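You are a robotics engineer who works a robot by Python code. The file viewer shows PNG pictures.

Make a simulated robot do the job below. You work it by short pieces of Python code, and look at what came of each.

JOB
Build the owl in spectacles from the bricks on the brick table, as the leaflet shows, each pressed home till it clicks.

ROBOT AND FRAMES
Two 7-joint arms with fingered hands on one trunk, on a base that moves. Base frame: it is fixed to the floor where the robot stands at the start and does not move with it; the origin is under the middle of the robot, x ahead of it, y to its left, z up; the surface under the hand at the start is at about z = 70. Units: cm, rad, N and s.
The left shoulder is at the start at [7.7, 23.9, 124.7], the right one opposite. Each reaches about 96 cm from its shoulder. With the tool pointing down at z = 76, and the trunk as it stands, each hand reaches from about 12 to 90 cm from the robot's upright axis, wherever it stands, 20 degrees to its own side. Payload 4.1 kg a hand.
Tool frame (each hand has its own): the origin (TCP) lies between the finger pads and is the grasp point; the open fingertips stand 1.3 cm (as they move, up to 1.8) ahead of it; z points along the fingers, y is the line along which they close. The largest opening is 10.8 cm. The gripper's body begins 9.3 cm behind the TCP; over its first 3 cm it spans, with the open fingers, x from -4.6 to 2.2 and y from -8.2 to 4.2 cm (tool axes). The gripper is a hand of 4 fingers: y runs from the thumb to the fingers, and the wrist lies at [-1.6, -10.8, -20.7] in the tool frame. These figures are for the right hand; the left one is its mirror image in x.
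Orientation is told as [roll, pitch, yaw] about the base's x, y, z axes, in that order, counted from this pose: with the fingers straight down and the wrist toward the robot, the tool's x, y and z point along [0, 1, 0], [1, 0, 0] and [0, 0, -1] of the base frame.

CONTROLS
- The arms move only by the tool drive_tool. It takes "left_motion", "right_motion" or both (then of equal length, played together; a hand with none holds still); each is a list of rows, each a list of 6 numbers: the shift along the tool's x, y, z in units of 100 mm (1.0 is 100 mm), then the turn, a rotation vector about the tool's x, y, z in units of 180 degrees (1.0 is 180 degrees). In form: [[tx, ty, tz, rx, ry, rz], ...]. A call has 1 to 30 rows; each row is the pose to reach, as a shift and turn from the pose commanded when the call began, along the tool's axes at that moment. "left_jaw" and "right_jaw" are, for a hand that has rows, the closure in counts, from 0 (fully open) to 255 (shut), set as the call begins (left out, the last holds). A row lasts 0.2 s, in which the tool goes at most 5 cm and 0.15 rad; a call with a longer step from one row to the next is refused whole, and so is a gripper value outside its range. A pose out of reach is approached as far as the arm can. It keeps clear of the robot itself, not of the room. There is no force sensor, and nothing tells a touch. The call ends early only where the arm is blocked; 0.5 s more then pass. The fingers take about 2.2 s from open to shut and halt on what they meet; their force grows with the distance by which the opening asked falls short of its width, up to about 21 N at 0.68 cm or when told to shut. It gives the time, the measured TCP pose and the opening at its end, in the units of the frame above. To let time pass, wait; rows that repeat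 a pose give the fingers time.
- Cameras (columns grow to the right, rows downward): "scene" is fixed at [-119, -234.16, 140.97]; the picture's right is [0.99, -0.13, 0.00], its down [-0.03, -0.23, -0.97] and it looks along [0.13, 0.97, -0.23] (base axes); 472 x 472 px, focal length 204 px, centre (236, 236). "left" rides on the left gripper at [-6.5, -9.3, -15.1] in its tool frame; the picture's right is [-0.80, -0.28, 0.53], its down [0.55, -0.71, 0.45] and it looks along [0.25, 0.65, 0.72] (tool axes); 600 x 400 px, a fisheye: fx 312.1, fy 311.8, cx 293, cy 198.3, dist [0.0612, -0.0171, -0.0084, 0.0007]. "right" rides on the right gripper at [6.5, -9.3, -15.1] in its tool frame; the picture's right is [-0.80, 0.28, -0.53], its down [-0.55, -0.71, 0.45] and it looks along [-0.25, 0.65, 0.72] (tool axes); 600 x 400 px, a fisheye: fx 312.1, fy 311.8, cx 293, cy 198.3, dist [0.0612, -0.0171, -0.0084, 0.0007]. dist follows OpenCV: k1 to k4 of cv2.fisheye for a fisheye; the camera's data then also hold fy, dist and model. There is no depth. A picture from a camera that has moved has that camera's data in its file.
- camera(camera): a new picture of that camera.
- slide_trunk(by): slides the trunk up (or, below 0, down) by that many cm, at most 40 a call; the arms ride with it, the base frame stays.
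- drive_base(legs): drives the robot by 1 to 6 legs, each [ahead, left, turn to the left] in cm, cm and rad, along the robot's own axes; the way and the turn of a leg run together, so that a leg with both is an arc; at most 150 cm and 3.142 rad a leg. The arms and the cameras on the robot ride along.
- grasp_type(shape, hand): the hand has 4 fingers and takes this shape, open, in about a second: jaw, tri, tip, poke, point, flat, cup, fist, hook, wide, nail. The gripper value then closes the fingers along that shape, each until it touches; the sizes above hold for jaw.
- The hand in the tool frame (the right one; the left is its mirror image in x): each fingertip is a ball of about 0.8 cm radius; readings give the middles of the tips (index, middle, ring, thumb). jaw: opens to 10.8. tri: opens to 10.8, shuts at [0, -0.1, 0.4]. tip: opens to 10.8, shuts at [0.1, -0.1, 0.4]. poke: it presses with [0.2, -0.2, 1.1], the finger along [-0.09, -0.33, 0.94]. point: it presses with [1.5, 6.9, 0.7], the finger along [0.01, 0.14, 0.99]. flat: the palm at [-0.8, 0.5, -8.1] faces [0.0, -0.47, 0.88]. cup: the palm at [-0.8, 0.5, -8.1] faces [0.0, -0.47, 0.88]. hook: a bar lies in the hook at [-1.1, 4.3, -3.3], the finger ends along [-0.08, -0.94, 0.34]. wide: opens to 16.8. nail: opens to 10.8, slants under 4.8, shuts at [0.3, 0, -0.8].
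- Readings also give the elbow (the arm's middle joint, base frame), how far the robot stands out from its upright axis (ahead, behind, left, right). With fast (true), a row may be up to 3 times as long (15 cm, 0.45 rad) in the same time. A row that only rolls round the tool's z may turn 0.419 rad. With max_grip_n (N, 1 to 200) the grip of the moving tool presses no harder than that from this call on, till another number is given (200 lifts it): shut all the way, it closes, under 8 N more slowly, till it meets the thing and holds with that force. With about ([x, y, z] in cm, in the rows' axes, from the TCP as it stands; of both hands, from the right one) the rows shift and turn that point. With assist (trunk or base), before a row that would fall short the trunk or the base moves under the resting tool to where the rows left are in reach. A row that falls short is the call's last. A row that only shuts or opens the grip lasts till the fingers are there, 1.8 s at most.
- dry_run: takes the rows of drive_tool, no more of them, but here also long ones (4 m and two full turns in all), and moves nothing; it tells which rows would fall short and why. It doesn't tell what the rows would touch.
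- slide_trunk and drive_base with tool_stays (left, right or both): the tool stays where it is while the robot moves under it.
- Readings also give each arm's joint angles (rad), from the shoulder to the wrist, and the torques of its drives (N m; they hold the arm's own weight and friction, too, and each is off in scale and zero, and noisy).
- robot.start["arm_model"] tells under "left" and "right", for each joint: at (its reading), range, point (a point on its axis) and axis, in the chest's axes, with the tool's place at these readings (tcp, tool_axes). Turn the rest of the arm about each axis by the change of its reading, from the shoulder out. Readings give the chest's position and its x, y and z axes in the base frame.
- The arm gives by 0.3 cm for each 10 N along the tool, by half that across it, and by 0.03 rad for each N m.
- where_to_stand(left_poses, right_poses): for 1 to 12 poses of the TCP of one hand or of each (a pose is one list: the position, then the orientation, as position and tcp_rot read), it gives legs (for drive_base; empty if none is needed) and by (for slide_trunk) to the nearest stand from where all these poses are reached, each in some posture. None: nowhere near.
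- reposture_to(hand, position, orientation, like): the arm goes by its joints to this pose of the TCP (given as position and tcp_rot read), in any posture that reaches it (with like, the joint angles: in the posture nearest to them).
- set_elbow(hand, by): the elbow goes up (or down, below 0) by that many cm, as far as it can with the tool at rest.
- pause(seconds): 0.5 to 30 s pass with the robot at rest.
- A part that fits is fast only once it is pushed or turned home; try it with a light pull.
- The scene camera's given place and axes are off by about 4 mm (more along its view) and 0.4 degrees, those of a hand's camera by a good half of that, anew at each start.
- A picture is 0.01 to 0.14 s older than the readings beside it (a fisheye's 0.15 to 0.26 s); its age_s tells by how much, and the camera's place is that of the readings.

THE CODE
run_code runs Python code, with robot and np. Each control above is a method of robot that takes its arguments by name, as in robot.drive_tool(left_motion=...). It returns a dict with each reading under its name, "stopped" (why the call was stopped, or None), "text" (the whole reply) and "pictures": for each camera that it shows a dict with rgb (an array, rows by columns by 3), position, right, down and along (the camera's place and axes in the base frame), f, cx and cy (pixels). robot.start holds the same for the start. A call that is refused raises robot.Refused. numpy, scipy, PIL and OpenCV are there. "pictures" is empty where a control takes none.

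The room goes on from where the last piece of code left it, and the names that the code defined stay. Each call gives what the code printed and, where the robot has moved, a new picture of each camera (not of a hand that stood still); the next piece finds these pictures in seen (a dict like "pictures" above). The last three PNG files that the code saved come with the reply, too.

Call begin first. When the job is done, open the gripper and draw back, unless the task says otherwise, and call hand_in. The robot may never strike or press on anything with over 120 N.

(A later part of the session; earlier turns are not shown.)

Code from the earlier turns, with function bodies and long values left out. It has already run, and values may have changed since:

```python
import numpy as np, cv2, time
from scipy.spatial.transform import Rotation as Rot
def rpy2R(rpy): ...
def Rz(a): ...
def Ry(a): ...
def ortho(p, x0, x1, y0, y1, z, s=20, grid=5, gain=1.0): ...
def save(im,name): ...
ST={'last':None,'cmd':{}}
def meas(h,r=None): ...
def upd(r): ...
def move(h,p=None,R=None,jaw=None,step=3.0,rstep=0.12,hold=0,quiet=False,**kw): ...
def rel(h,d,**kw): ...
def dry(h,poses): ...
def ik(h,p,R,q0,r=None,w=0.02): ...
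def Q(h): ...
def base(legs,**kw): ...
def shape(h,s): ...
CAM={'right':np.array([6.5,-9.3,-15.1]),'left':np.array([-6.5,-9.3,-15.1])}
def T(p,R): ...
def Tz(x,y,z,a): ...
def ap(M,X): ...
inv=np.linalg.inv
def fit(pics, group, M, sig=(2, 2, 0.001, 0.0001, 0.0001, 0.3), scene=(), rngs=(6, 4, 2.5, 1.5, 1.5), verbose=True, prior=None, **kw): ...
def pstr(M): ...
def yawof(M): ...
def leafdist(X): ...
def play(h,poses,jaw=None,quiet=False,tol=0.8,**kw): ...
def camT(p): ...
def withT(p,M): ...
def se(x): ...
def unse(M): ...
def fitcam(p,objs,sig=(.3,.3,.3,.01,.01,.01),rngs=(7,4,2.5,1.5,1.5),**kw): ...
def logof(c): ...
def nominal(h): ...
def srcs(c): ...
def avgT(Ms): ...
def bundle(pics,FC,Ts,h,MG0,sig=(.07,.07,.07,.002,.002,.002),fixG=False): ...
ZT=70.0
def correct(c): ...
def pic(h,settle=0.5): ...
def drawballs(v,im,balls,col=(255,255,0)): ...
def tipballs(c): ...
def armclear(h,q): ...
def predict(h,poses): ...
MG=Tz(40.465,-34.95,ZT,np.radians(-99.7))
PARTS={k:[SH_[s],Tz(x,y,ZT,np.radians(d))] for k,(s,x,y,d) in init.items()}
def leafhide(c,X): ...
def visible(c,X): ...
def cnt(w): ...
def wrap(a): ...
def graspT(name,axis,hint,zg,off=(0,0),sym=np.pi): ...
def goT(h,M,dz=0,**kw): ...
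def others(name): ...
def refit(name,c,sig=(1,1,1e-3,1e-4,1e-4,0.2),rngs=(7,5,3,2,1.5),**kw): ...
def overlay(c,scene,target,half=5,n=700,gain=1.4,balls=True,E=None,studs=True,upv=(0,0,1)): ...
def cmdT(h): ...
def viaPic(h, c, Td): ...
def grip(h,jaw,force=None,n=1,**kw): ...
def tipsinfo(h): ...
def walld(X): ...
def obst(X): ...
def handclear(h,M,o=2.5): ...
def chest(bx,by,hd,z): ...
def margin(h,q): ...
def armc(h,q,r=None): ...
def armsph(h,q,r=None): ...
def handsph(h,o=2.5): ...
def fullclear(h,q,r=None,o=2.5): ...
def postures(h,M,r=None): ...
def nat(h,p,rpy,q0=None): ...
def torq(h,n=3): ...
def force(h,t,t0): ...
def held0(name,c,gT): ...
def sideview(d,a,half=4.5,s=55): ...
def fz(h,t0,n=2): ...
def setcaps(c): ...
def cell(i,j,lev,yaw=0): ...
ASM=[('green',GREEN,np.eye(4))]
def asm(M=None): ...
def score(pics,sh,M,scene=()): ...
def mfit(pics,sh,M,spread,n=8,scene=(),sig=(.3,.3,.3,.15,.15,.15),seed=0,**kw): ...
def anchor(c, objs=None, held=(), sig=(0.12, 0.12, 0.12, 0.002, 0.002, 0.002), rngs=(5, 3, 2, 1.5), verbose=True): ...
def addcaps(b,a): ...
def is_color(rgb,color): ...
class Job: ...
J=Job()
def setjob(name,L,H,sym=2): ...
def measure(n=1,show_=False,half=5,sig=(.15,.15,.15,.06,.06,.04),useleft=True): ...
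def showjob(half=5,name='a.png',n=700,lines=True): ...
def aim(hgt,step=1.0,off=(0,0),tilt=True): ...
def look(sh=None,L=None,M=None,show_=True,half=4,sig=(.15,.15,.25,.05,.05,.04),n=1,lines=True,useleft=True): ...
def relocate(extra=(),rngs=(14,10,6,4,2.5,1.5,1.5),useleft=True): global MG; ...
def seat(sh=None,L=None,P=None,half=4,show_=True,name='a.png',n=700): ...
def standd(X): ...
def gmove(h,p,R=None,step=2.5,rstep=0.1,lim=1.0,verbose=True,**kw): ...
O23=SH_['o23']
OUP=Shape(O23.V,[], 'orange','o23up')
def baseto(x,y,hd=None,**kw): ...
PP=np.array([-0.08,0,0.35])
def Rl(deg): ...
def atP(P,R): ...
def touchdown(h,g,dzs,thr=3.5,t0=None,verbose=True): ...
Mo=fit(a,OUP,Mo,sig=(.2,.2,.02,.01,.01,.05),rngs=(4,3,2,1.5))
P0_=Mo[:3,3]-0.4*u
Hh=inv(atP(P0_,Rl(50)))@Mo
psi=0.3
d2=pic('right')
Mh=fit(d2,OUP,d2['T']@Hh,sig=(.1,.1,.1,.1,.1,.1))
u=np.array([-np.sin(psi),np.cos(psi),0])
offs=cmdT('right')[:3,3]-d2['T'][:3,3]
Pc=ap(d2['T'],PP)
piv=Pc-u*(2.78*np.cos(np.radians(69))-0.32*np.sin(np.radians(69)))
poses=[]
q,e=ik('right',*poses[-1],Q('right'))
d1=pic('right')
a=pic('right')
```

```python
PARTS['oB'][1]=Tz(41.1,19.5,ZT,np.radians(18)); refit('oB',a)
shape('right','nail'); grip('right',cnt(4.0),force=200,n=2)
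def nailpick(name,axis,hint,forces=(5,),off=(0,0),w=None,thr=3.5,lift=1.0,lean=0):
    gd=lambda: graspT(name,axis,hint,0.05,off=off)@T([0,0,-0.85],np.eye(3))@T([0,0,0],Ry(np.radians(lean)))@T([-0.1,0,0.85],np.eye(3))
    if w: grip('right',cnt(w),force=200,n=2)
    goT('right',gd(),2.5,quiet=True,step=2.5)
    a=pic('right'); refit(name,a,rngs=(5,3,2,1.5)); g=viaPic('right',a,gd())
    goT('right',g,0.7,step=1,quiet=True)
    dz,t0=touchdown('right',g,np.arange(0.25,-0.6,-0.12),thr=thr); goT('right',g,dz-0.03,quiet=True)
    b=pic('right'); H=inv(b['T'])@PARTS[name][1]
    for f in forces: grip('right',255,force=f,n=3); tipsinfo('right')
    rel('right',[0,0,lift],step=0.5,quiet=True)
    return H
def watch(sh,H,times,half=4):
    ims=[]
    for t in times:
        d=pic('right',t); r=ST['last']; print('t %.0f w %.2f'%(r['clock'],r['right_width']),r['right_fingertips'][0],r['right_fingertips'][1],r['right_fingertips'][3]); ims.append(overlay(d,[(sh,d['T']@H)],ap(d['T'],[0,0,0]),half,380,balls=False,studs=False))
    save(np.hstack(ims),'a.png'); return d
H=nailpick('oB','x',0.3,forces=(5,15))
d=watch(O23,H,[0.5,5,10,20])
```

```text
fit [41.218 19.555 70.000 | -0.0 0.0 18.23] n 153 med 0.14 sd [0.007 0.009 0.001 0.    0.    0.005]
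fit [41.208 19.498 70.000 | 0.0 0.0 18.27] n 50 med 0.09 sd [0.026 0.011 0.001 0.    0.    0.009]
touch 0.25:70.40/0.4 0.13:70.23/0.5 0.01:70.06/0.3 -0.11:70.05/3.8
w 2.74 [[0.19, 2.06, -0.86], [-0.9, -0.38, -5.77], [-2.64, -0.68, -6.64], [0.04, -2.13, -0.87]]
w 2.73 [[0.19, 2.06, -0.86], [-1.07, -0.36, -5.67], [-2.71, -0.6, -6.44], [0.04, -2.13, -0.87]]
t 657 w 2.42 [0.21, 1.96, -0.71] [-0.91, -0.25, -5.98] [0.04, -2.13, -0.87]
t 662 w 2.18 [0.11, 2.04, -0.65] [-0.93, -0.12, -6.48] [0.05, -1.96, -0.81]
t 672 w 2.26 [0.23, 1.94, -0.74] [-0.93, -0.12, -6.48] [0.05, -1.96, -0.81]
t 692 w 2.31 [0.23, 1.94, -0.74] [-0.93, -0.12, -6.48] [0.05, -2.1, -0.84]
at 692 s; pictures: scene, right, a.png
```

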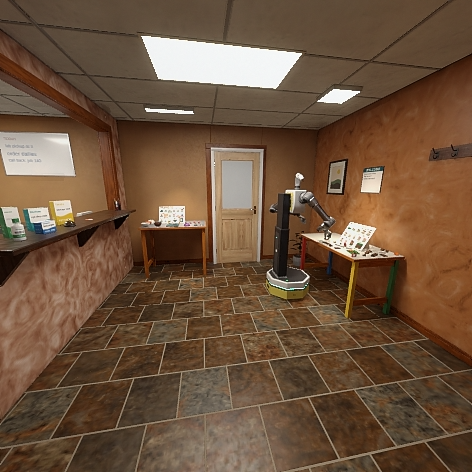

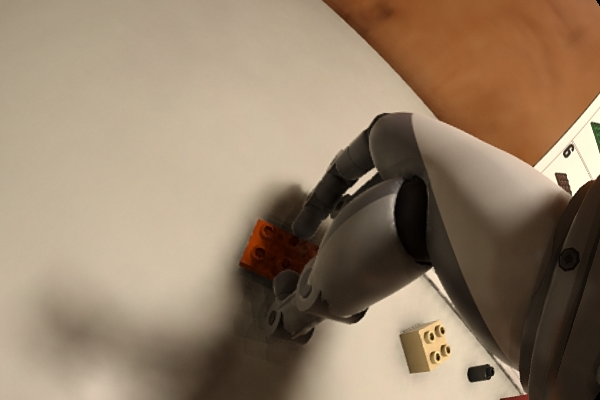

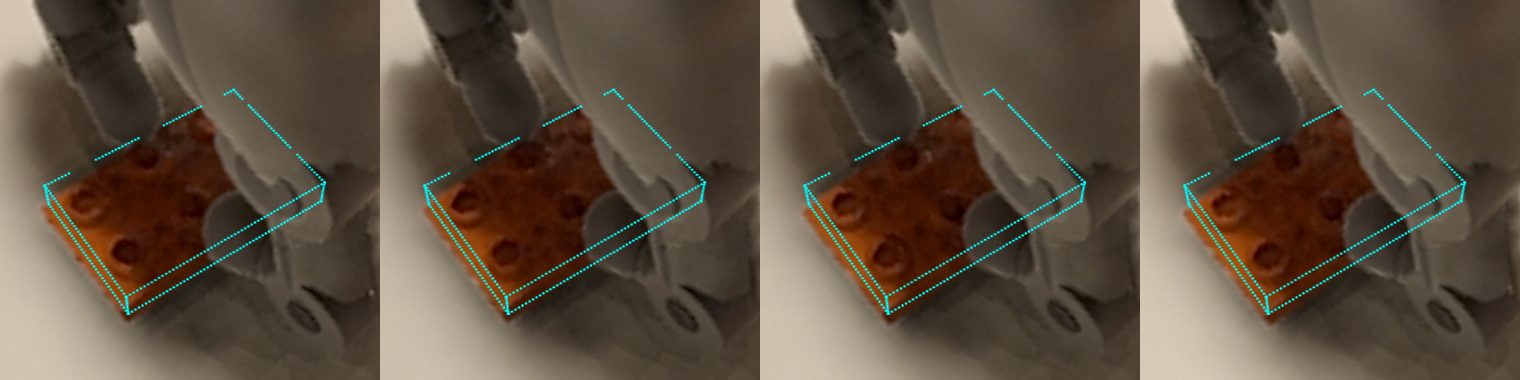

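```python
rel('right',[0,0,0.9],step=0.5,quiet=True)
d0=pic('right'); M0=mfit([d0],O23,d0['T']@T([0,0,0.45],np.eye(3))@H,(.05,.05,.1,.1,.1,.03),n=6,sig=(.1,.05,.2,.15,.15,.05)); H1=inv(d0['T'])@M0; print(pstr(H1))
for i in range(3):
    rel('right',[0,6,0],step=2.5,quiet=True); rel('right',[0,-6,0],step=2.5,quiet=True)
d=watch(O23,H1,[0.5,10,15]); M1=fit(d,O23,d['T']@H1,sig=(.1,.05,.2,.15,.15,.05)); print(pstr(inv(d['T'])@M1))
```

```text
fit [41.212 19.396 71.185 | -1.5 4.8 17.52] n 47 med 0.25 sd [0.089 0.016 0.158 0.068 0.037 0.015]
[0.209 -0.088 0.797 | 178.6 -4.9 90.85]
t 700 w 2.29 [0.23, 1.94, -0.74] [-0.93, -0.12, -6.48] [0.07, -2.16, -0.78]
t 710 w 2.28 [0.23, 1.94, -0.74] [-0.93, -0.12, -6.48] [0.07, -2.16, -0.78]
t 725 w 2.28 [0.23, 1.94, -0.74] [-0.93, -0.12, -6.48] [0.07, -2.16, -0.78]
fit [41.229 19.330 71.068 | -0.2 5.2 18.17] n 45 med 0.33 sd [0.088 0.016 0.155 0.061 0.04  0.015]
[0.206 -0.092 0.829 | 179.8 -5.3 90.12]
at 725 s; pictures: scene, right, a.png
```

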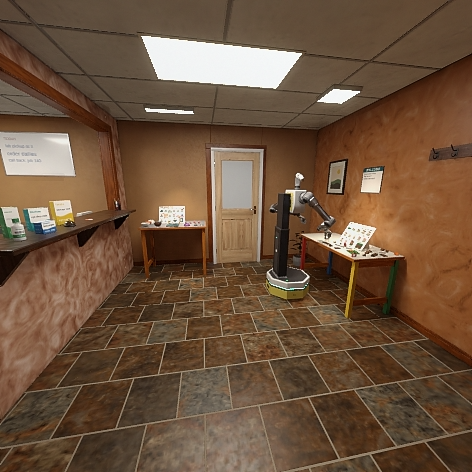

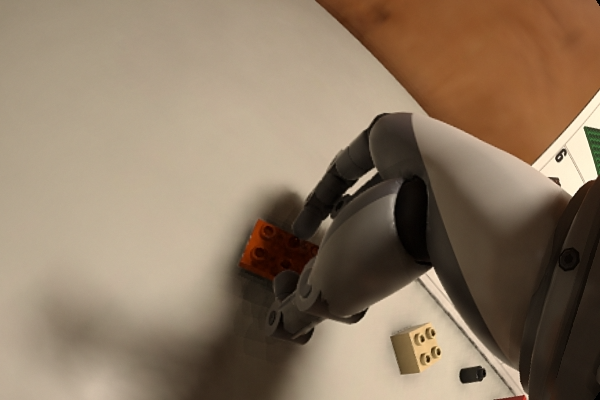

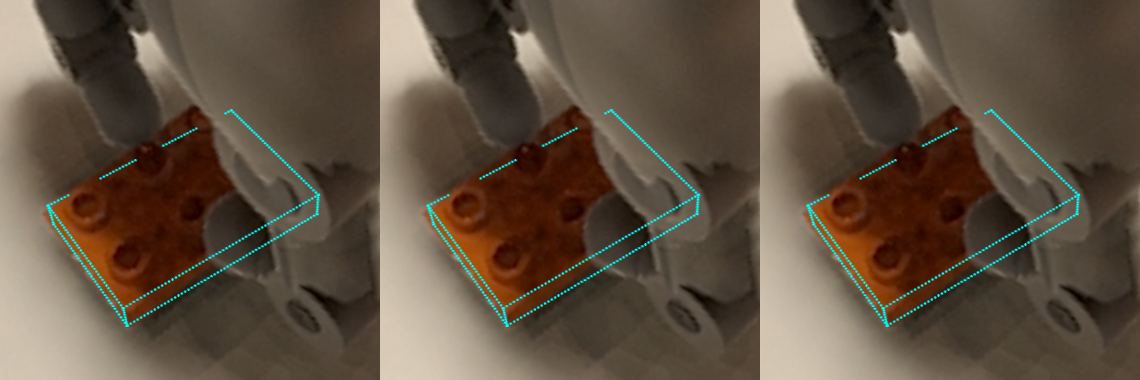

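```python
move('right',[36,15,75.2],[0,0,0.5],step=1.5,quiet=True)
base([[4,-33.5,0]]); tipsinfo('right'); print(Q('right'))
YM=yawof(MG)+np.pi/2; tgt=MG@cell(5.5,2,1)
move('right',tgt[:3,3]+[0,0,4.3],[0,0,YM+np.pi/2],step=1.5,rstep=0.1); print(Q('right'),np.round(fullclear('right',Q('right')),1)); tipsinfo('right')
RLo=rpy2R([0,-0.9,-0.3])
def obs_in(pL,RL=None):
    RL=RLo if RL is None else RL; pL=np.array(pL,float)
    if np.linalg.norm(ST['cmd']['left'][0]-pL)>22:
        move('left',[32,2,89],[0,-0.5,-0.2],quiet=True); move('left',pL+[0,2,4],RL,quiet=True)
    move('left',pL,RL,quiet=True,step=2); print('left',meas('left')[0],Q('left'),ST['last']['left_elbow'],np.round(fullclear('left',Q('left')),1))
obs_in([39,-22,80])
Hh=T([0,0,0.45],np.eye(3))@H@se([0,0,0,0,0,0])
a=pic('right'); b=addcaps(pic('left',0),a); X=ap(a['T'],[0,0,0])
save(np.hstack([overlay(a,[],X,4.5,600,balls=False),overlay(b,[],X,4.5,600,balls=False)]),'a.png')
```

```text
None [-10.27, -18.82, 0.004] [25.6, 23.27, 85.96] [40.11, -17.57, 75.35]
w 2.28 [[0.23, 1.94, -0.74], [-0.93, -0.12, -6.48], [-2.74, -0.45, -7.09], [0.06, -2.03, -0.81]]
[ 0.724  0.529 -1.553  1.794  0.07  -1.03   1.333]
{"right joints allow a turn about the tool's z of": [2.967, -4.887]}
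right t=734 p [ 38.85 -37.61  74.86] rpy [-0.003, 0.004, 1.344] err [ 0.08  0.05 -0.08] [-0.005 -0.002  0.003] w 0.0
[ 1.059  0.976 -2.044  1.747  0.267  0.     0.719] [12.5 21.5 42.8 89. ]
w 0.0 [[0.21, 0.5, -0.75], [-0.9, -0.24, -6.28], [-2.63, -0.64, -6.96], [0.26, -0.5, -1.02]]
left [ 39.07 -21.94  79.89] [ 0.049  0.298 -1.002  1.48  -1.707 -0.719  2.032] [0.54, 14.03, 91.38] [14.3 20.2 44.7 74.2]
at 741 s; pictures: scene, right, left, a.png
```

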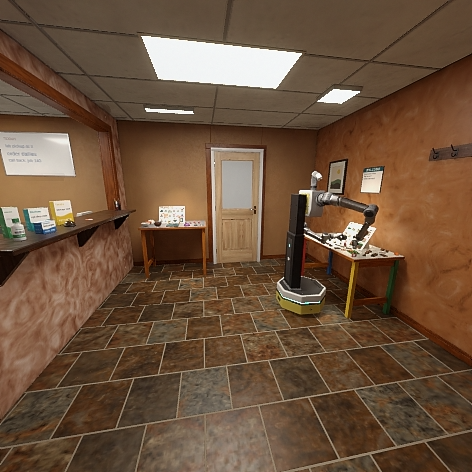

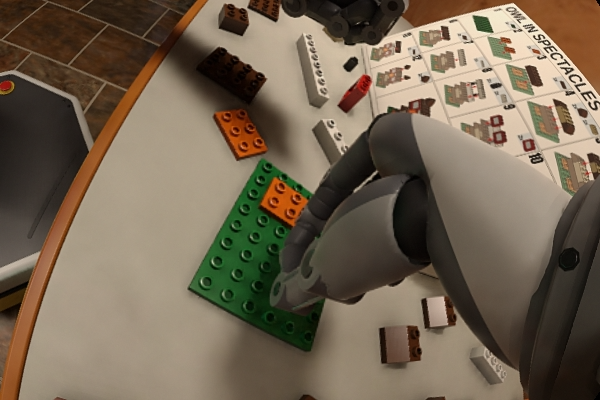

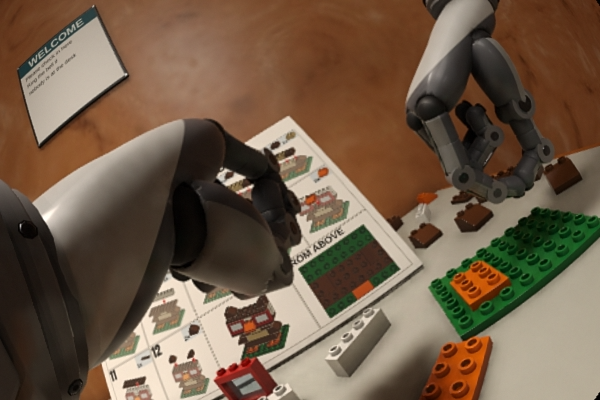

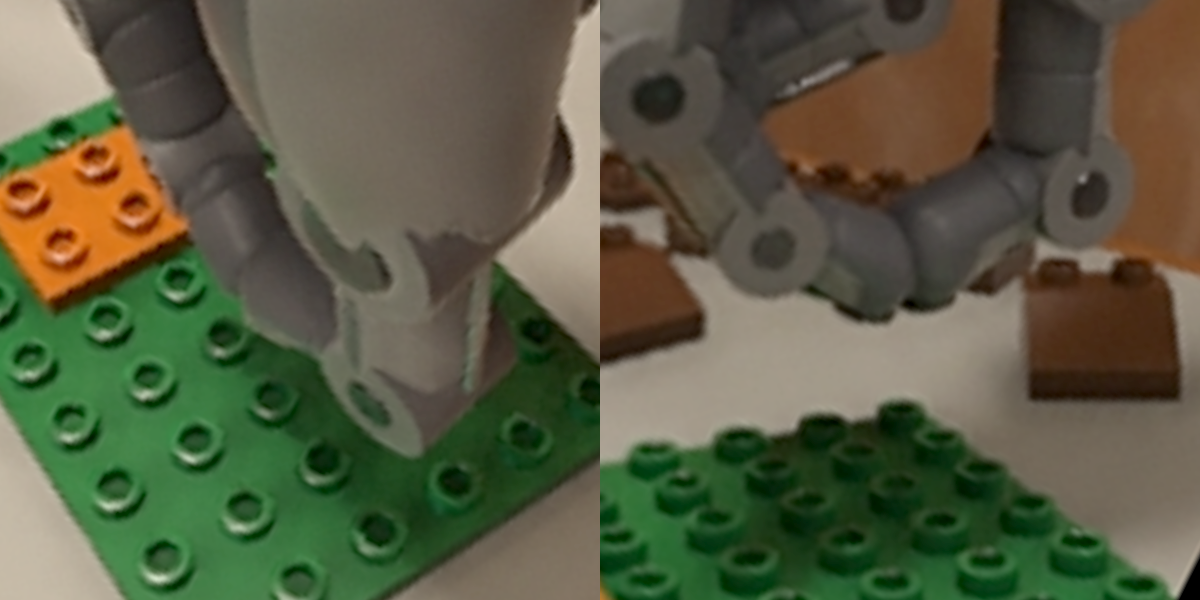

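```python
move('left',[34,-8,86],RLo,quiet=True)
rel('right',[0,0,7],quiet=True,jaw=cnt(4.0),max_grip_n=200)
nat('right',[36,-34,84],[0,0,1.0],[0.4,0.7,-0.9,1.85,1.0,-0.9,-0.2])
move('right',[35,-29,77],quiet=True)
a=pic('right')
save(ortho(a,28,48,-42,-16,70.64,s=30,grid=2,gain=1.2),'a.png')
```

```text
nat [ 0.25  0.82 -0.78  2.21  0.71 -1.05  0.06] 0.0
None [ 0.253  0.824 -0.796  2.218  0.703 -1.045  0.075] [7.83, -68.65, 102.65]
right t=746 p [ 35.95 -33.97  83.83] rpy [0.004, 0.0, 1.0] err [0. 0. 0.] [0. 0. 0.] w 4.02
at 748 s; pictures: scene, right, left, a.png
```

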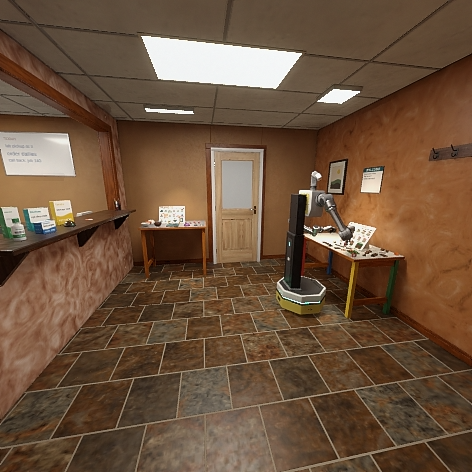

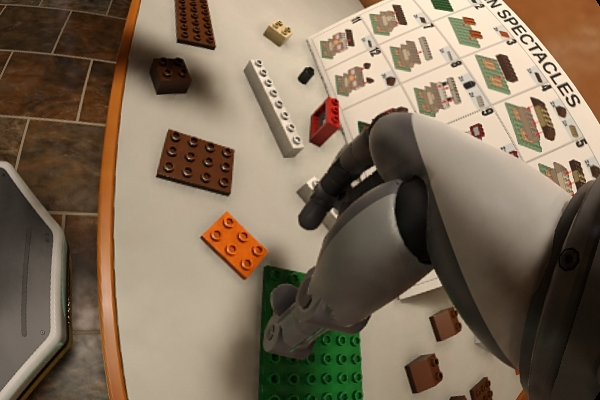

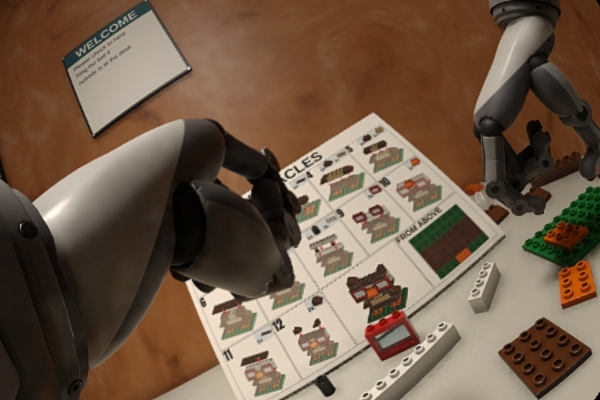

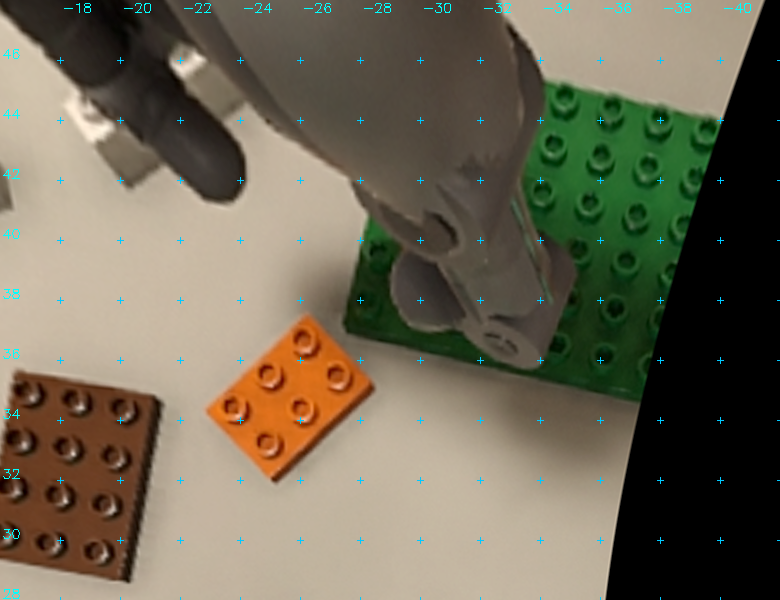

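```python
def spath(h,ways,v=0.6,w=0.04):
    # eased path through waypoints; v cm and w rad per row on average
    pts=[ST['cmd'][h]]+[(np.array(p,float),(rpy2R(R) if np.ndim(R)==1 else R)) for p,R in ways]
    L=[max(np.linalg.norm(b[0]-a[0])/v,np.linalg.norm(Rot.from_matrix(a[1].T@b[1]).as_rotvec())/w,1e-3) for a,b in zip(pts,pts[1:])]; S=np.r_[0,np.cumsum(L)]
    n=min(30,max(3,int(np.ceil(S[-1])))); out=[]
    for s in S[-1]*(1-np.cos(np.pi*np.arange(1,n+1)/n))/2:
        k=min(np.searchsorted(S,s,'right')-1,len(L)-1); t=(s-S[k])/L[k]; a,b=pts[k],pts[k+1]
        out.append((a[0]+(b[0]-a[0])*t,a[1]@Rot.from_rotvec(Rot.from_matrix(a[1].T@b[1]).as_rotvec()*t).as_matrix()))
    return out
def smove(h,p,R=None,v=0.6,w=0.04,**kw):
    R=ST['cmd'][h][1] if R is None else R
    return play(h,spath(h,[(p,R)],v,w),quiet=True,**kw)
PARTS['oB'][1]=Tz(34.75,-25.7,ZT,np.radians(45)); refit('oB',a)
H=nailpick('oB','x',0.8,forces=(5,10),lift=1.0); upd(robot.pause(seconds=2)); tipsinfo('right')
Rpl=rpy2R([0,0,YM+np.pi/2])
smove('right',[32.5,-31,71.7],[0,0,1.1]); tipsinfo('right')
if ST['last']['right_width']>2:
    smove('right',[33,-37,72.9],Rpl); tipsinfo('right')
if ST['last']['right_width']>2:
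    smove('right',tgt[:3,3]+[0,0,2.2]); tipsinfo('right'); print(Q('right'))
obs_in([39,-21,80])
a=pic('right'); b=addcaps(pic('left',0),a); X=ap(a['T'],[0,0,0]); tipsinfo('right')
save(np.hstack([overlay(a,[],X,4.5,600,balls=False),overlay(b,[],X,4.5,600,balls=False)]),'a.png')
```

```text
fit [34.794 -25.592 70.000 | 0.0 0.0 43.58] n 159 med 0.09 sd [0.007 0.007 0.001 0.    0.    0.004]
fit [34.798 -25.627 70.000 | 0.0 0.0 43.49] n 118 med 0.14 sd [0.007 0.007 0.001 0.    0.    0.005]
touch 0.25:70.26/-0.0 0.13:70.20/0.2 0.01:70.15/1.8 -0.11:70.18/6.4
w 2.6 [[0.17, 2.01, -0.8], [-0.99, -0.35, -5.94], [-2.68, -0.59, -6.79], [0.01, -2.07, -0.92]]
w 2.66 [[0.17, 2.01, -0.8], [-0.96, -0.28, -5.85], [-2.66, -0.59, -6.67], [0.01, -2.07, -0.92]]
w 2.27 [[0.15, 1.96, -0.68], [-1.01, -0.24, -6.21], [-2.76, -0.46, -7.01], [-0.08, -2.0, -0.91]]
w 2.25 [[0.15, 1.96, -0.68], [-1.01, -0.24, -6.21], [-2.76, -0.46, -7.01], [-0.01, -1.99, -0.8]]
w 2.25 [[0.15, 1.96, -0.68], [-1.01, -0.24, -6.21], [-2.76, -0.46, -7.01], [-0.01, -1.99, -0.8]]
w 2.25 [[0.15, 1.96, -0.68], [-1.01, -0.24, -6.21], [-2.76, -0.46, -7.01], [-0.01, -1.99, -0.8]]
[ 0.476  0.901 -1.093  1.833  1.171 -0.686 -0.531]
left [ 38.92 -21.08  80.11] [ 0.04   0.318 -0.993  1.501 -1.705 -0.709  2.033] [-0.03, 15.09, 91.95] [14.4 20.2 44.8 74.3]
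w 2.25 [[0.15, 1.96, -0.68], [-1.01, -0.24, -6.21], [-2.76, -0.46, -7.01], [-0.01, -1.99, -0.8]]
at 772 s; pictures: scene, right, left, a.png
```

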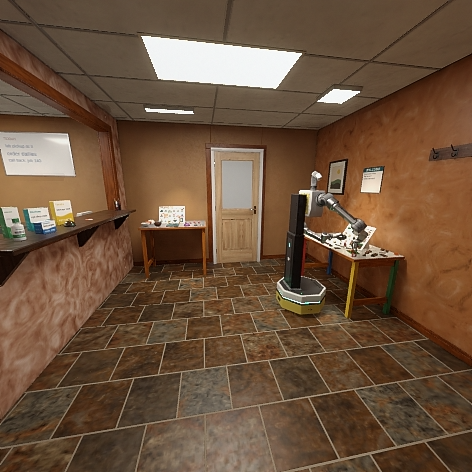

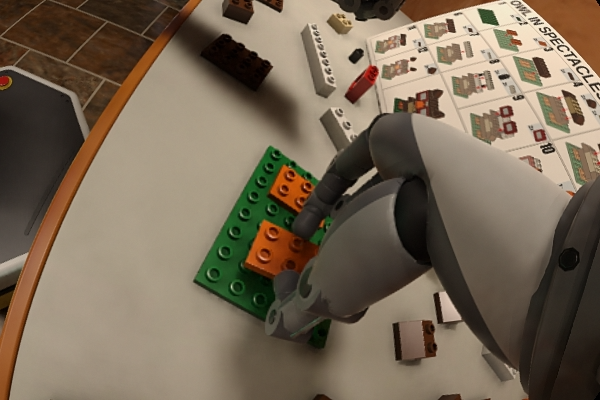

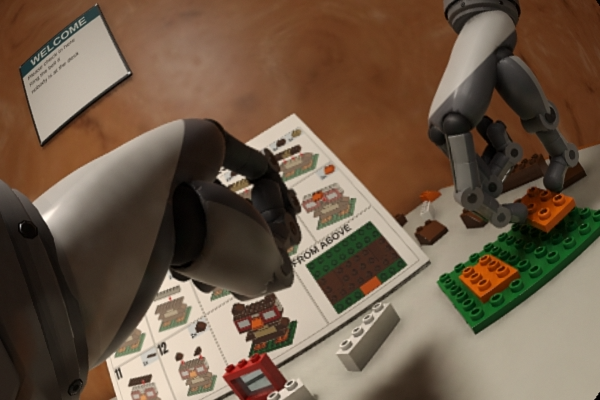

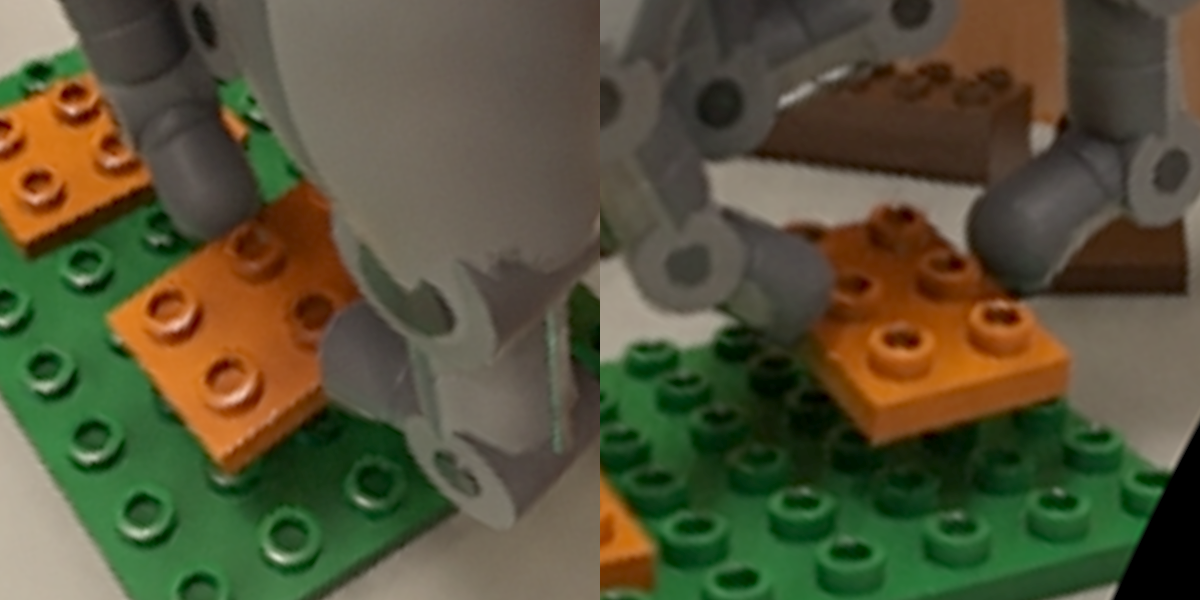

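```python
H0=T([-0.1,-0.02,0.48],Rot.from_euler('xyz',[166.2,-1.2,88.1],degrees=True).as_matrix())
def aim(hgt,off=(0,0),tilt=True,v=0.3):
    Md=MG@T([off[0],off[1],hgt],np.eye(3))@J.L; D=Md@inv(J.Mh)
    if not tilt:
        D=T(Md[:3,3],np.eye(3))@Tz(0,0,0,wrap(yawof(Md)-yawof(J.Mh)))@T(-J.Mh[:3,3],np.eye(3))
    M=D@cmdT('right'); smove('right',M[:3,3],M[:3,:3],v=v,w=0.03); J.Mh=D@J.Mh
setjob('oB',cell(5.5,2,1),H0); measure(n=4)
aim(1.2); measure(); aim(0.7); measure(show_=True)
```

```text
fit [39.008 -37.687 72.582 | -12.8 2.5 77.37] n 157 med 0.14 sd [0.009 0.015 0.024 0.006 0.011 0.007]
  off XYZ [-0.03   0.235  1.942] rot deg [12.8 -2.4  0.8] | in hand [-0.101 0.178 0.558 | 167.4 -2.6 89.43] n 157
  off XYZ [ 0.007 -0.13   1.17 ] rot deg [-0.4  0.1  0.6] | in hand [-0.097 0.176 0.555 | 167.8 -2.5 88.91] n 165
 anchor right shift at model [-0.061  0.026  0.079] rot [ 0.04 -0.    0.  ] n 209 med 0.12
 anchor left shift at model [-0.101  0.1    0.054] rot [-0.04  0.06  0.13] n 367 med 0.19
fit [38.761 -37.571 71.372 | -0.9 -0.5 76.58] n 138 med 0.20 sd [0.008 0.014 0.014 0.006 0.006 0.006]
  off XYZ [-0.087 -0.033  0.732] rot deg [ 0.9  0.5 -0.2] | in hand [-0.102 0.144 0.554 | 166.9 -2.1 89.17] n 138
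at 778 s; pictures: scene, right, a.png
```

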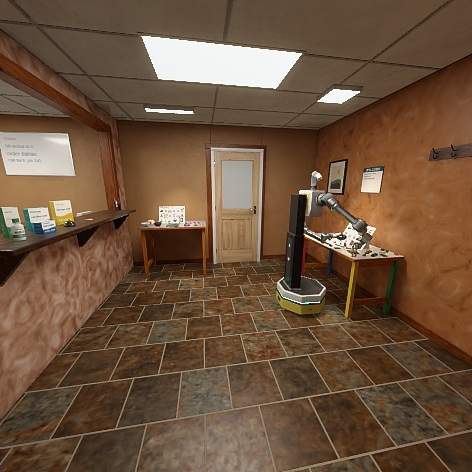

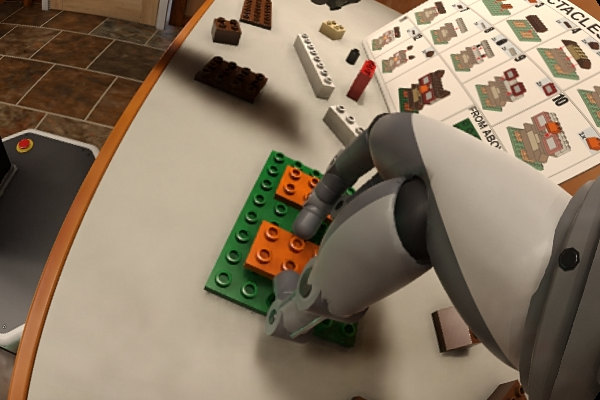

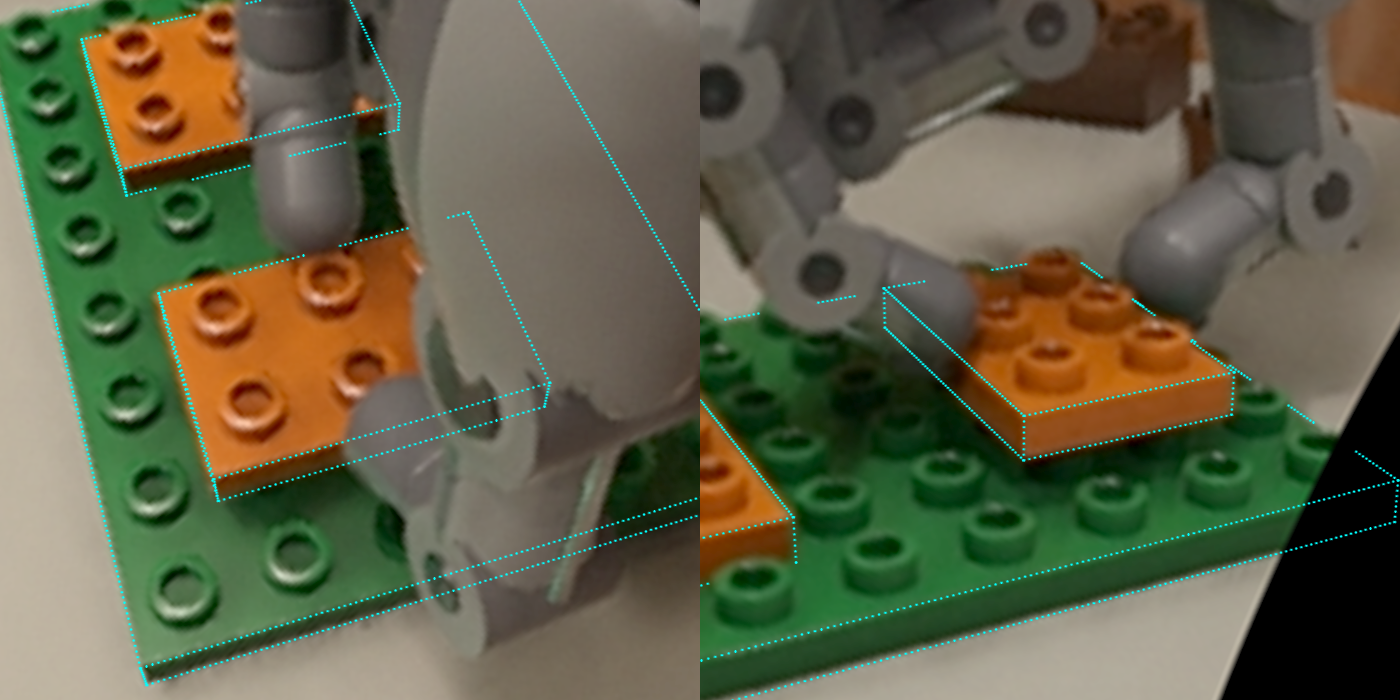

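```python
def lower(thr=4.5,nmax=7,d=0.12,meas_=True):
    t0=torq('right',3)
    for i in range(nmax):
        rel('right',[0,0,-d],quiet=True); F=fz('right',t0,2); print('F',F.round(1),end=' ')
        if meas_: measure()
        else: print()
        if F[2]>thr: break
    return t0
aim(0.55); measure()
if np.abs(J.err[:2]).max()>0.07: aim(0.55); measure()
t0=lower(thr=3.5); showjob(4)
```

```text
off XYZ [-0.019 -0.005  0.529] rot deg [-1.5  0.6 -0. ] | in hand [-0.112 0.146 0.615 | 168.2 -1.5 88.86] n 139
F [ 0.1  0.2 -0.1]   off XYZ [ 0.049 -0.001  0.44 ] rot deg [-1.4 -0.4 -0.1] | in hand [-0.106 0.133 0.587 | 168.1 -2.4 89.09] n 144
F [0.3 0.2 0.4]   off XYZ [0.037 0.047 0.349] rot deg [ 0.2 -0.3 -0. ] | in hand [-0.117 0.143 0.605 | 166.6 -2.4 88.95] n 131
F [-1.1  0.4  5.2]   off XYZ [0.041 0.05  0.321] rot deg [-0.1 -0.  -0.1] | in hand [-0.109 0.140 0.596 | 166.9 -2.2 88.99] n 140
at 788 s; pictures: scene, right, a.png
```

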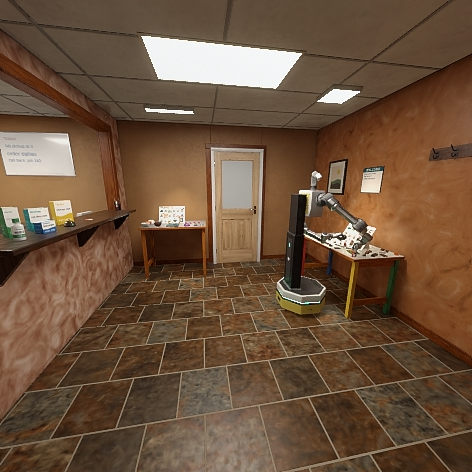

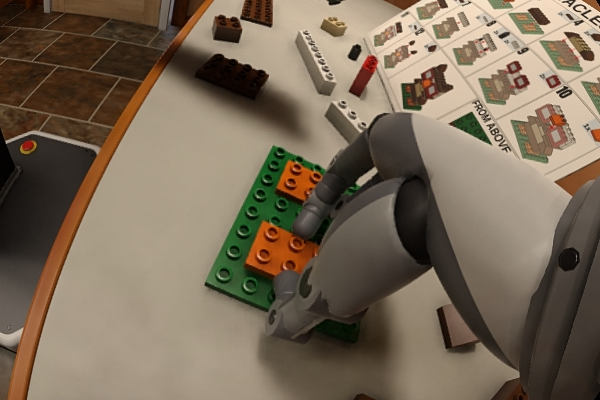

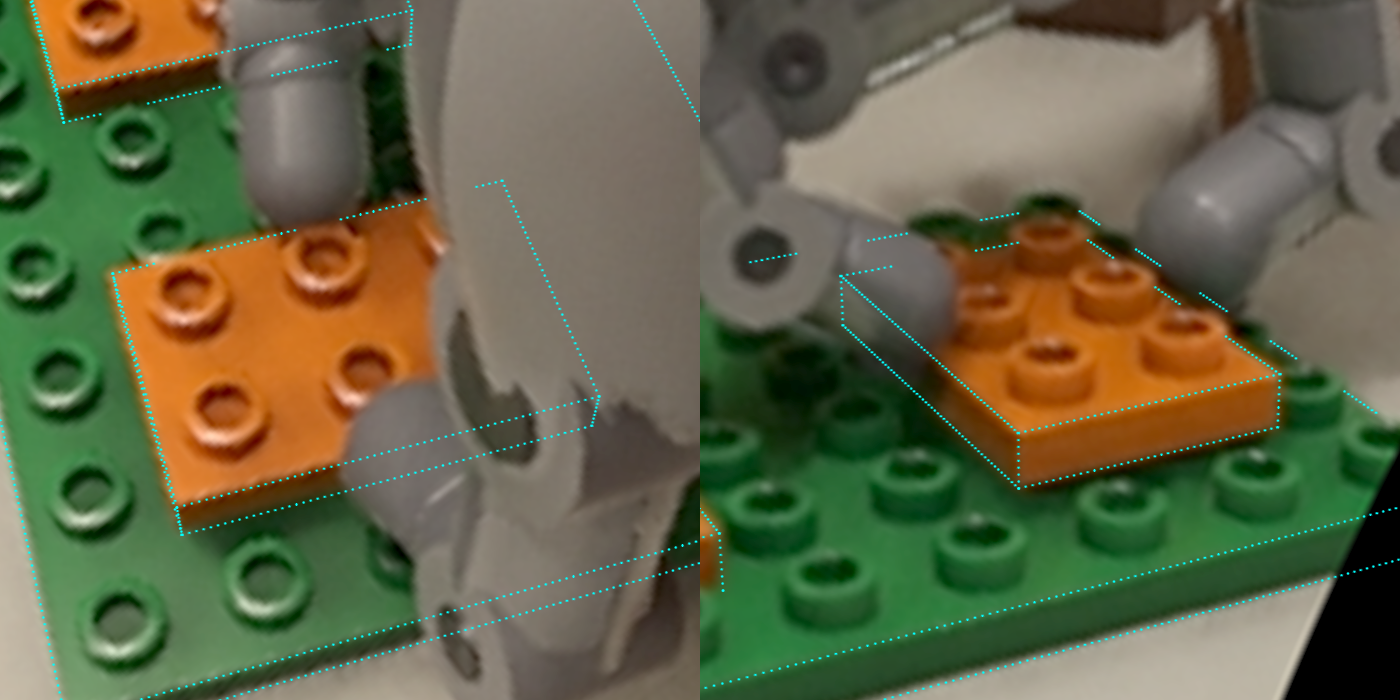

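```python
def height1(P,sh,L,hs=np.arange(-0.1,0.46,0.05)):
    sc=[(s,MG@l) for _,s,l in ASM if not np.allclose(L,l)]
    s=np.array([score(P,sh,MG@T([0,0,h],np.eye(3))@L,sc) for h in hs]); return round(float(hs[np.argmax(s)]),2),int(s.max())
def leftcheck(sh=None,L=None):
    sh=sh or J.sh; L=J.L if L is None else L
    a=dict(T=T(*meas('right')),tips=np.array(ST['last']['right_fingertips']),hand='right'); setcaps(a)
    b=anchor(addcaps(pic('left',0),a),held=[(sh,MG@T([0,0,0.15],np.eye(3))@L)],verbose=False,sig=(.2,.2,.12,.002,.002,.005)); leftcheck.b=b
    return height1([b],sh,L)
def press(Pw,R,tipoff,fmax=20,d=0.15,nmax=14,check=True,start=0.5,stop_h=0.06):
    # Pw: world point on the top surface of the studs; tipoff: lowest point of the tips in the tool frame
    Td=T(np.array(Pw)+[0,0,start]-R@np.array(tipoff),R)
    goT('right',Td,1.0,step=1.5,quiet=True); a=pic('right'); a2=anchor(a,held=[(J.sh,J.Mh)],verbose=False)
    goT('right',viaPic('right',a2,Td),step=0.5,quiet=True); t0=torq('right',3); n=0; seen_=0
    for i in range(nmax):
        rel('right',[0,0,-d],quiet=True,tol=2.5); n+=1; F=fz('right',t0,1); tp=np.array(ST['last']['right_fingertips'])
        s='z %.2f F %s tips z %s'%(meas('right')[0][2],F.round(1),tp[[0,1,3],2])
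        if check and F[2]>4:
            hh=leftcheck(); s+=' h %s'%(hh,)
            if hh[0]<=stop_h: seen_+=1
        if F[2]>1.5: print(s)
        if F[2]>fmax or seen_>=2: break
    rel('right',[0,0,n*d*0.5],step=0.4,quiet=True,tol=2.5); rel('right',[0,0,n*d*0.5+2],step=1,quiet=True,tol=2.5)
rel('right',[0,0,0.1],quiet=True); grip('right',cnt(3.5),n=3); rel('right',[0,0,3.5],step=1,quiet=True)
shape('right','tri'); grip('right',255,force=200,n=3); tipsinfo('right'); print(leftcheck())
press(ap(MG@J.L,[0,0,0.64+0.3+0.4]),Rpl,[0,0,1.3],fmax=24)
P=relocate(extra=[(J.sh,MG@J.L)],rngs=(6,4,2.5,1.5)); seat()
```

```text
w 0.0 [[1.44, 0.26, 0.39], [-1.09, -0.76, -0.3], [-2.67, -0.66, -6.53], [0.33, 0.26, -0.02]]
(0.35, 96)
z 73.16 F [-0.3  0.3  3.1] tips z [ 0.58 -0.3   0.03]
z 73.12 F [-1.   0.7  5.1] tips z [ 0.58 -0.3   0.03] h (0.35, 50)
z 73.02 F [-1.8  0.6  7.6] tips z [ 0.58 -0.3   0.03] h (0.3, 39)
z 72.87 F [-2.5  1.4  9.6] tips z [ 0.58 -0.3   0.03] h (0.3, 27)
z 72.83 F [-3.1  1.4 12.3] tips z [ 0.58 -0.3   0.03] h (0.3, 27)
z 72.61 F [-3.7  1.  15. ] tips z [ 0.58 -0.3   0.03] h (0.3, 30)
z 72.58 F [-4.1  0.8 17.2] tips z [ 0.66 -0.3   0.03] h (0.3, 32)
z 72.69 F [-6.2  0.2 23.1] tips z [ 0.59 -0.3   0.03] h (0.3, 30)
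z 72.69 F [-4.7 -0.4 25. ] tips z [ 0.6  -0.3   0.03] h (0.3, 30)
model moved [-0.02 -0.21  0.  ] 0.02 [40.258 -34.937 70.000 | 0.0 -0.0 -103.17]
  seat right best h 0.05 [ 6 12 25 39 39 27 15 11  9  9  8 13 21]
  seat left best h 0.35 [ 6  7  5  9 14 14 10 13 22 40 48 30 20]
at 819 s; pictures: scene, right, a.png
```

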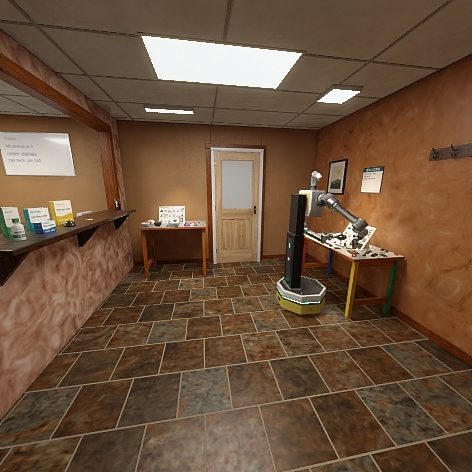

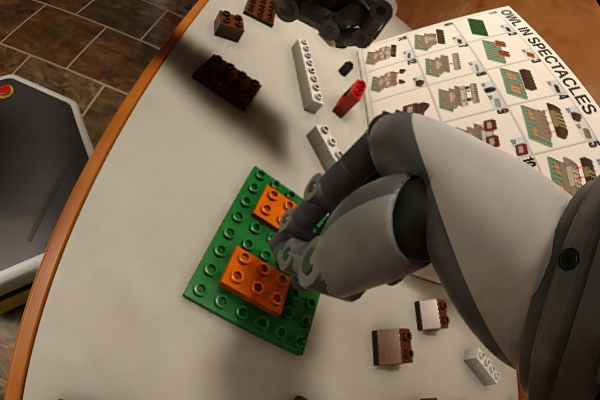

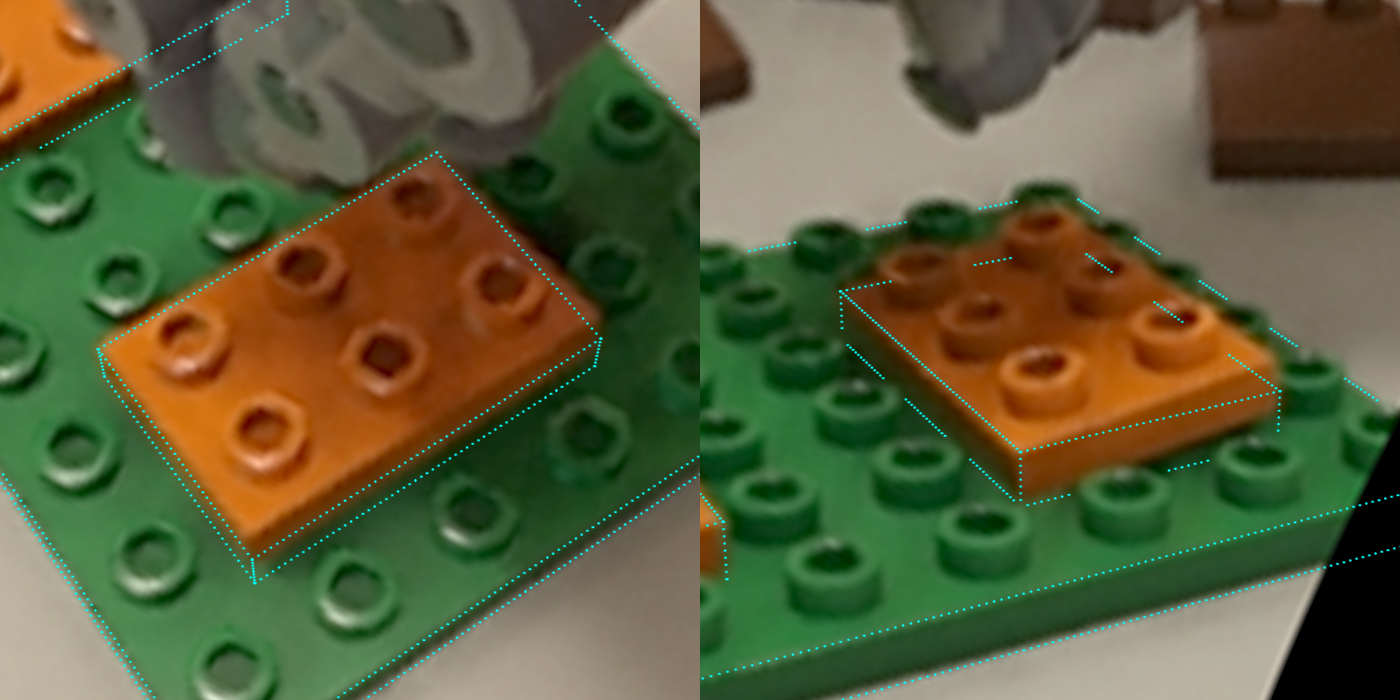

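```python
tipsinfo('right')
tp=np.array(ST['last']['right_fingertips'][0]); 
J.Mh=MG@T([0,0,0.2],np.eye(3))@J.L
press(ap(MG@cell(5.5,2,1),[0.35,0.45,0.64+0.3+0.4]),Rpl,tp+[0,0.25,0.9],fmax=24,check=False,nmax=16)
P=relocate(extra=[(J.sh,MG@J.L)],rngs=(6,4,2.5,1.5)); seat()
```

```text
w 0.0 [[0.8, 0.92, 0.6], [-1.09, -0.76, -0.3], [-2.63, -0.41, -7.13], [0.26, 0.28, 0.03]]
z 73.37 F [-0.1  0.3  2.3] tips z [ 0.6  -0.3   0.03]
z 73.36 F [-2.5  0.3  6.4] tips z [ 0.6  -0.3   0.03]
z 73.34 F [-2.7  0.1 10.9] tips z [ 0.6  -0.3   0.03]
z 73.36 F [-5.8  0.7 14.8] tips z [ 0.6  -0.3   0.03]
z 73.18 F [-3.9 -0.3 13.8] tips z [ 0.6  -0.3   0.03]
z 73.09 F [-4.4 -1.  16.3] tips z [ 0.57 -0.3   0.03]
z 73.06 F [-5.6 -1.2 20. ] tips z [ 0.57 -0.3   0.03]
z 73.11 F [-7.  -1.4 24.9] tips z [ 0.49 -0.29  0.01]
model moved [0.04 0.03 0.  ] -0.43 [40.302 -34.910 70.001 | -0.0 -0.0 -103.60]
  seat right best h -0.10 [19 30 30 18  9  5  4  5  5  8 10 11 12]
  seat left best h 0.00 [ 8  8 41 89 53 16 11 18 16 14 19 17 12]
at 840 s; pictures: scene, right, a.png
```

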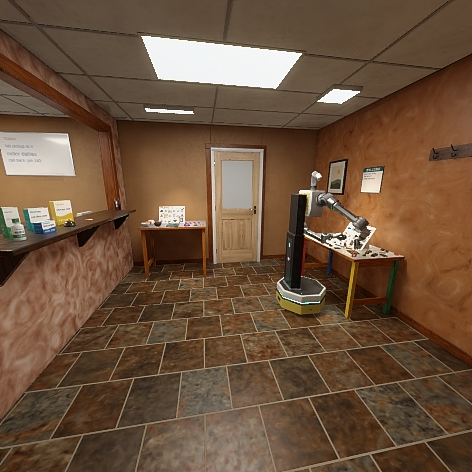

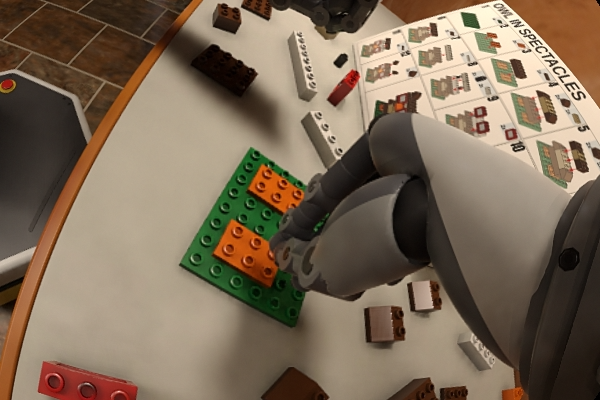

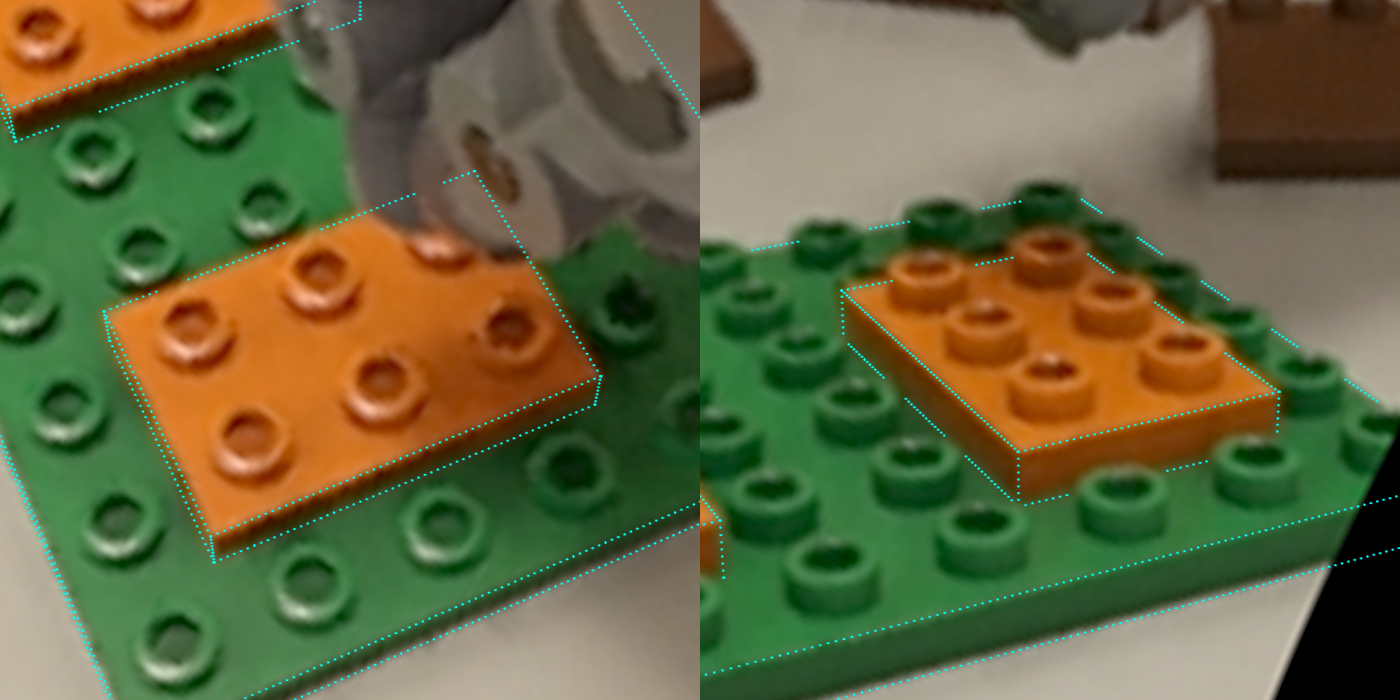

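```python
def done(): ASM.append((J.name,J.sh,J.L)); del PARTS[J.name]
done()
def pick(name,axis,hint,zg=1.65,off=(0,0),w=4.4,shp='tri',force=200,lift=3.5,hover=4.0,dyaw=0,dx=0,sym=np.pi,h='right',guard=False):
    gd=lambda: graspT(name,axis,hint,zg,off=off,sym=sym)@T([dx,0,0],Rz(dyaw))
    if ST['last'][h+'_shape']!=shp: shape(h,shp)
    grip(h,cnt(w),force=200,n=2)
    g=gd()
    if guard: gmove(h,g[:3,3]+[0,0,hover],g[:3,:3],lim=1.5)
    else: goT(h,g,hover,quiet=True,step=2.5)
    a=pic(h); refit(name,a,rngs=(6,4,2.5,1.5)); g=viaPic(h,a,gd())
    if guard: gmove(h,g[:3,3],g[:3,:3],step=1.4,lim=1.5)
    else: smove(h,g[:3,3],g[:3,:3],v=0.8)
    b=pic(h); e=gd()[:3,3]-b['T'][:3,3]
    if np.abs(e).max()>0.15: rel(h,e,quiet=True); b=pic(h); e=gd()[:3,3]-b['T'][:3,3]
    print('grasp err',e.round(2)); H=inv(b['T'])@PARTS[name][1]
    grip(h,255,force=5,n=3); grip(h,255,force=force,n=3); tipsinfo(h)
    smove(h,ST['cmd'][h][0]+[0,0,lift],v=0.6)
    tp=np.array(ST['last'][h+'_fingertips']); n=2 if shp=='tri' else 1
    H[1,3]=H[1,3]*0+(tp[:n,1].mean()+tp[3,1])/2+(H[1,3]-0)*0
    return H
move('left',[34,-10,86],RLo,quiet=True)
rel('right',[0,0,4],quiet=True)
g=graspT('b26','y',-1.1,1.65)
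move('right',[46,-46,79],[0,0,0],quiet=True); print(Q('right'))
q,e=ik('right',g[:3,3],g[:3,:3],Q('right')); print(q.round(2),e,np.round(fullclear('right',q),1)); print(dry('right',[(g[:3,3]+[0,0,4],g[:3,:3]),(g[:3,3],g[:3,:3])]))
```

```text
[ 0.159  0.642 -0.607  1.901  0.159 -1.148  0.812]
[ 0.44  0.28 -0.56  1.17 -0.18 -1.47  1.69] 3.0124895180328784e-05 [ 4.8 12.8 29.1 84.3]
every row is in reach
right fingertips at the last pose, as now bent (base frame): [[55.8, -49.4, 71.3], [53.3, -48.7, 72.2], [52.0, -49.8, 79.0], [55.0, -49.0, 71.9]]
at 845 s; pictures: scene, right, left
```

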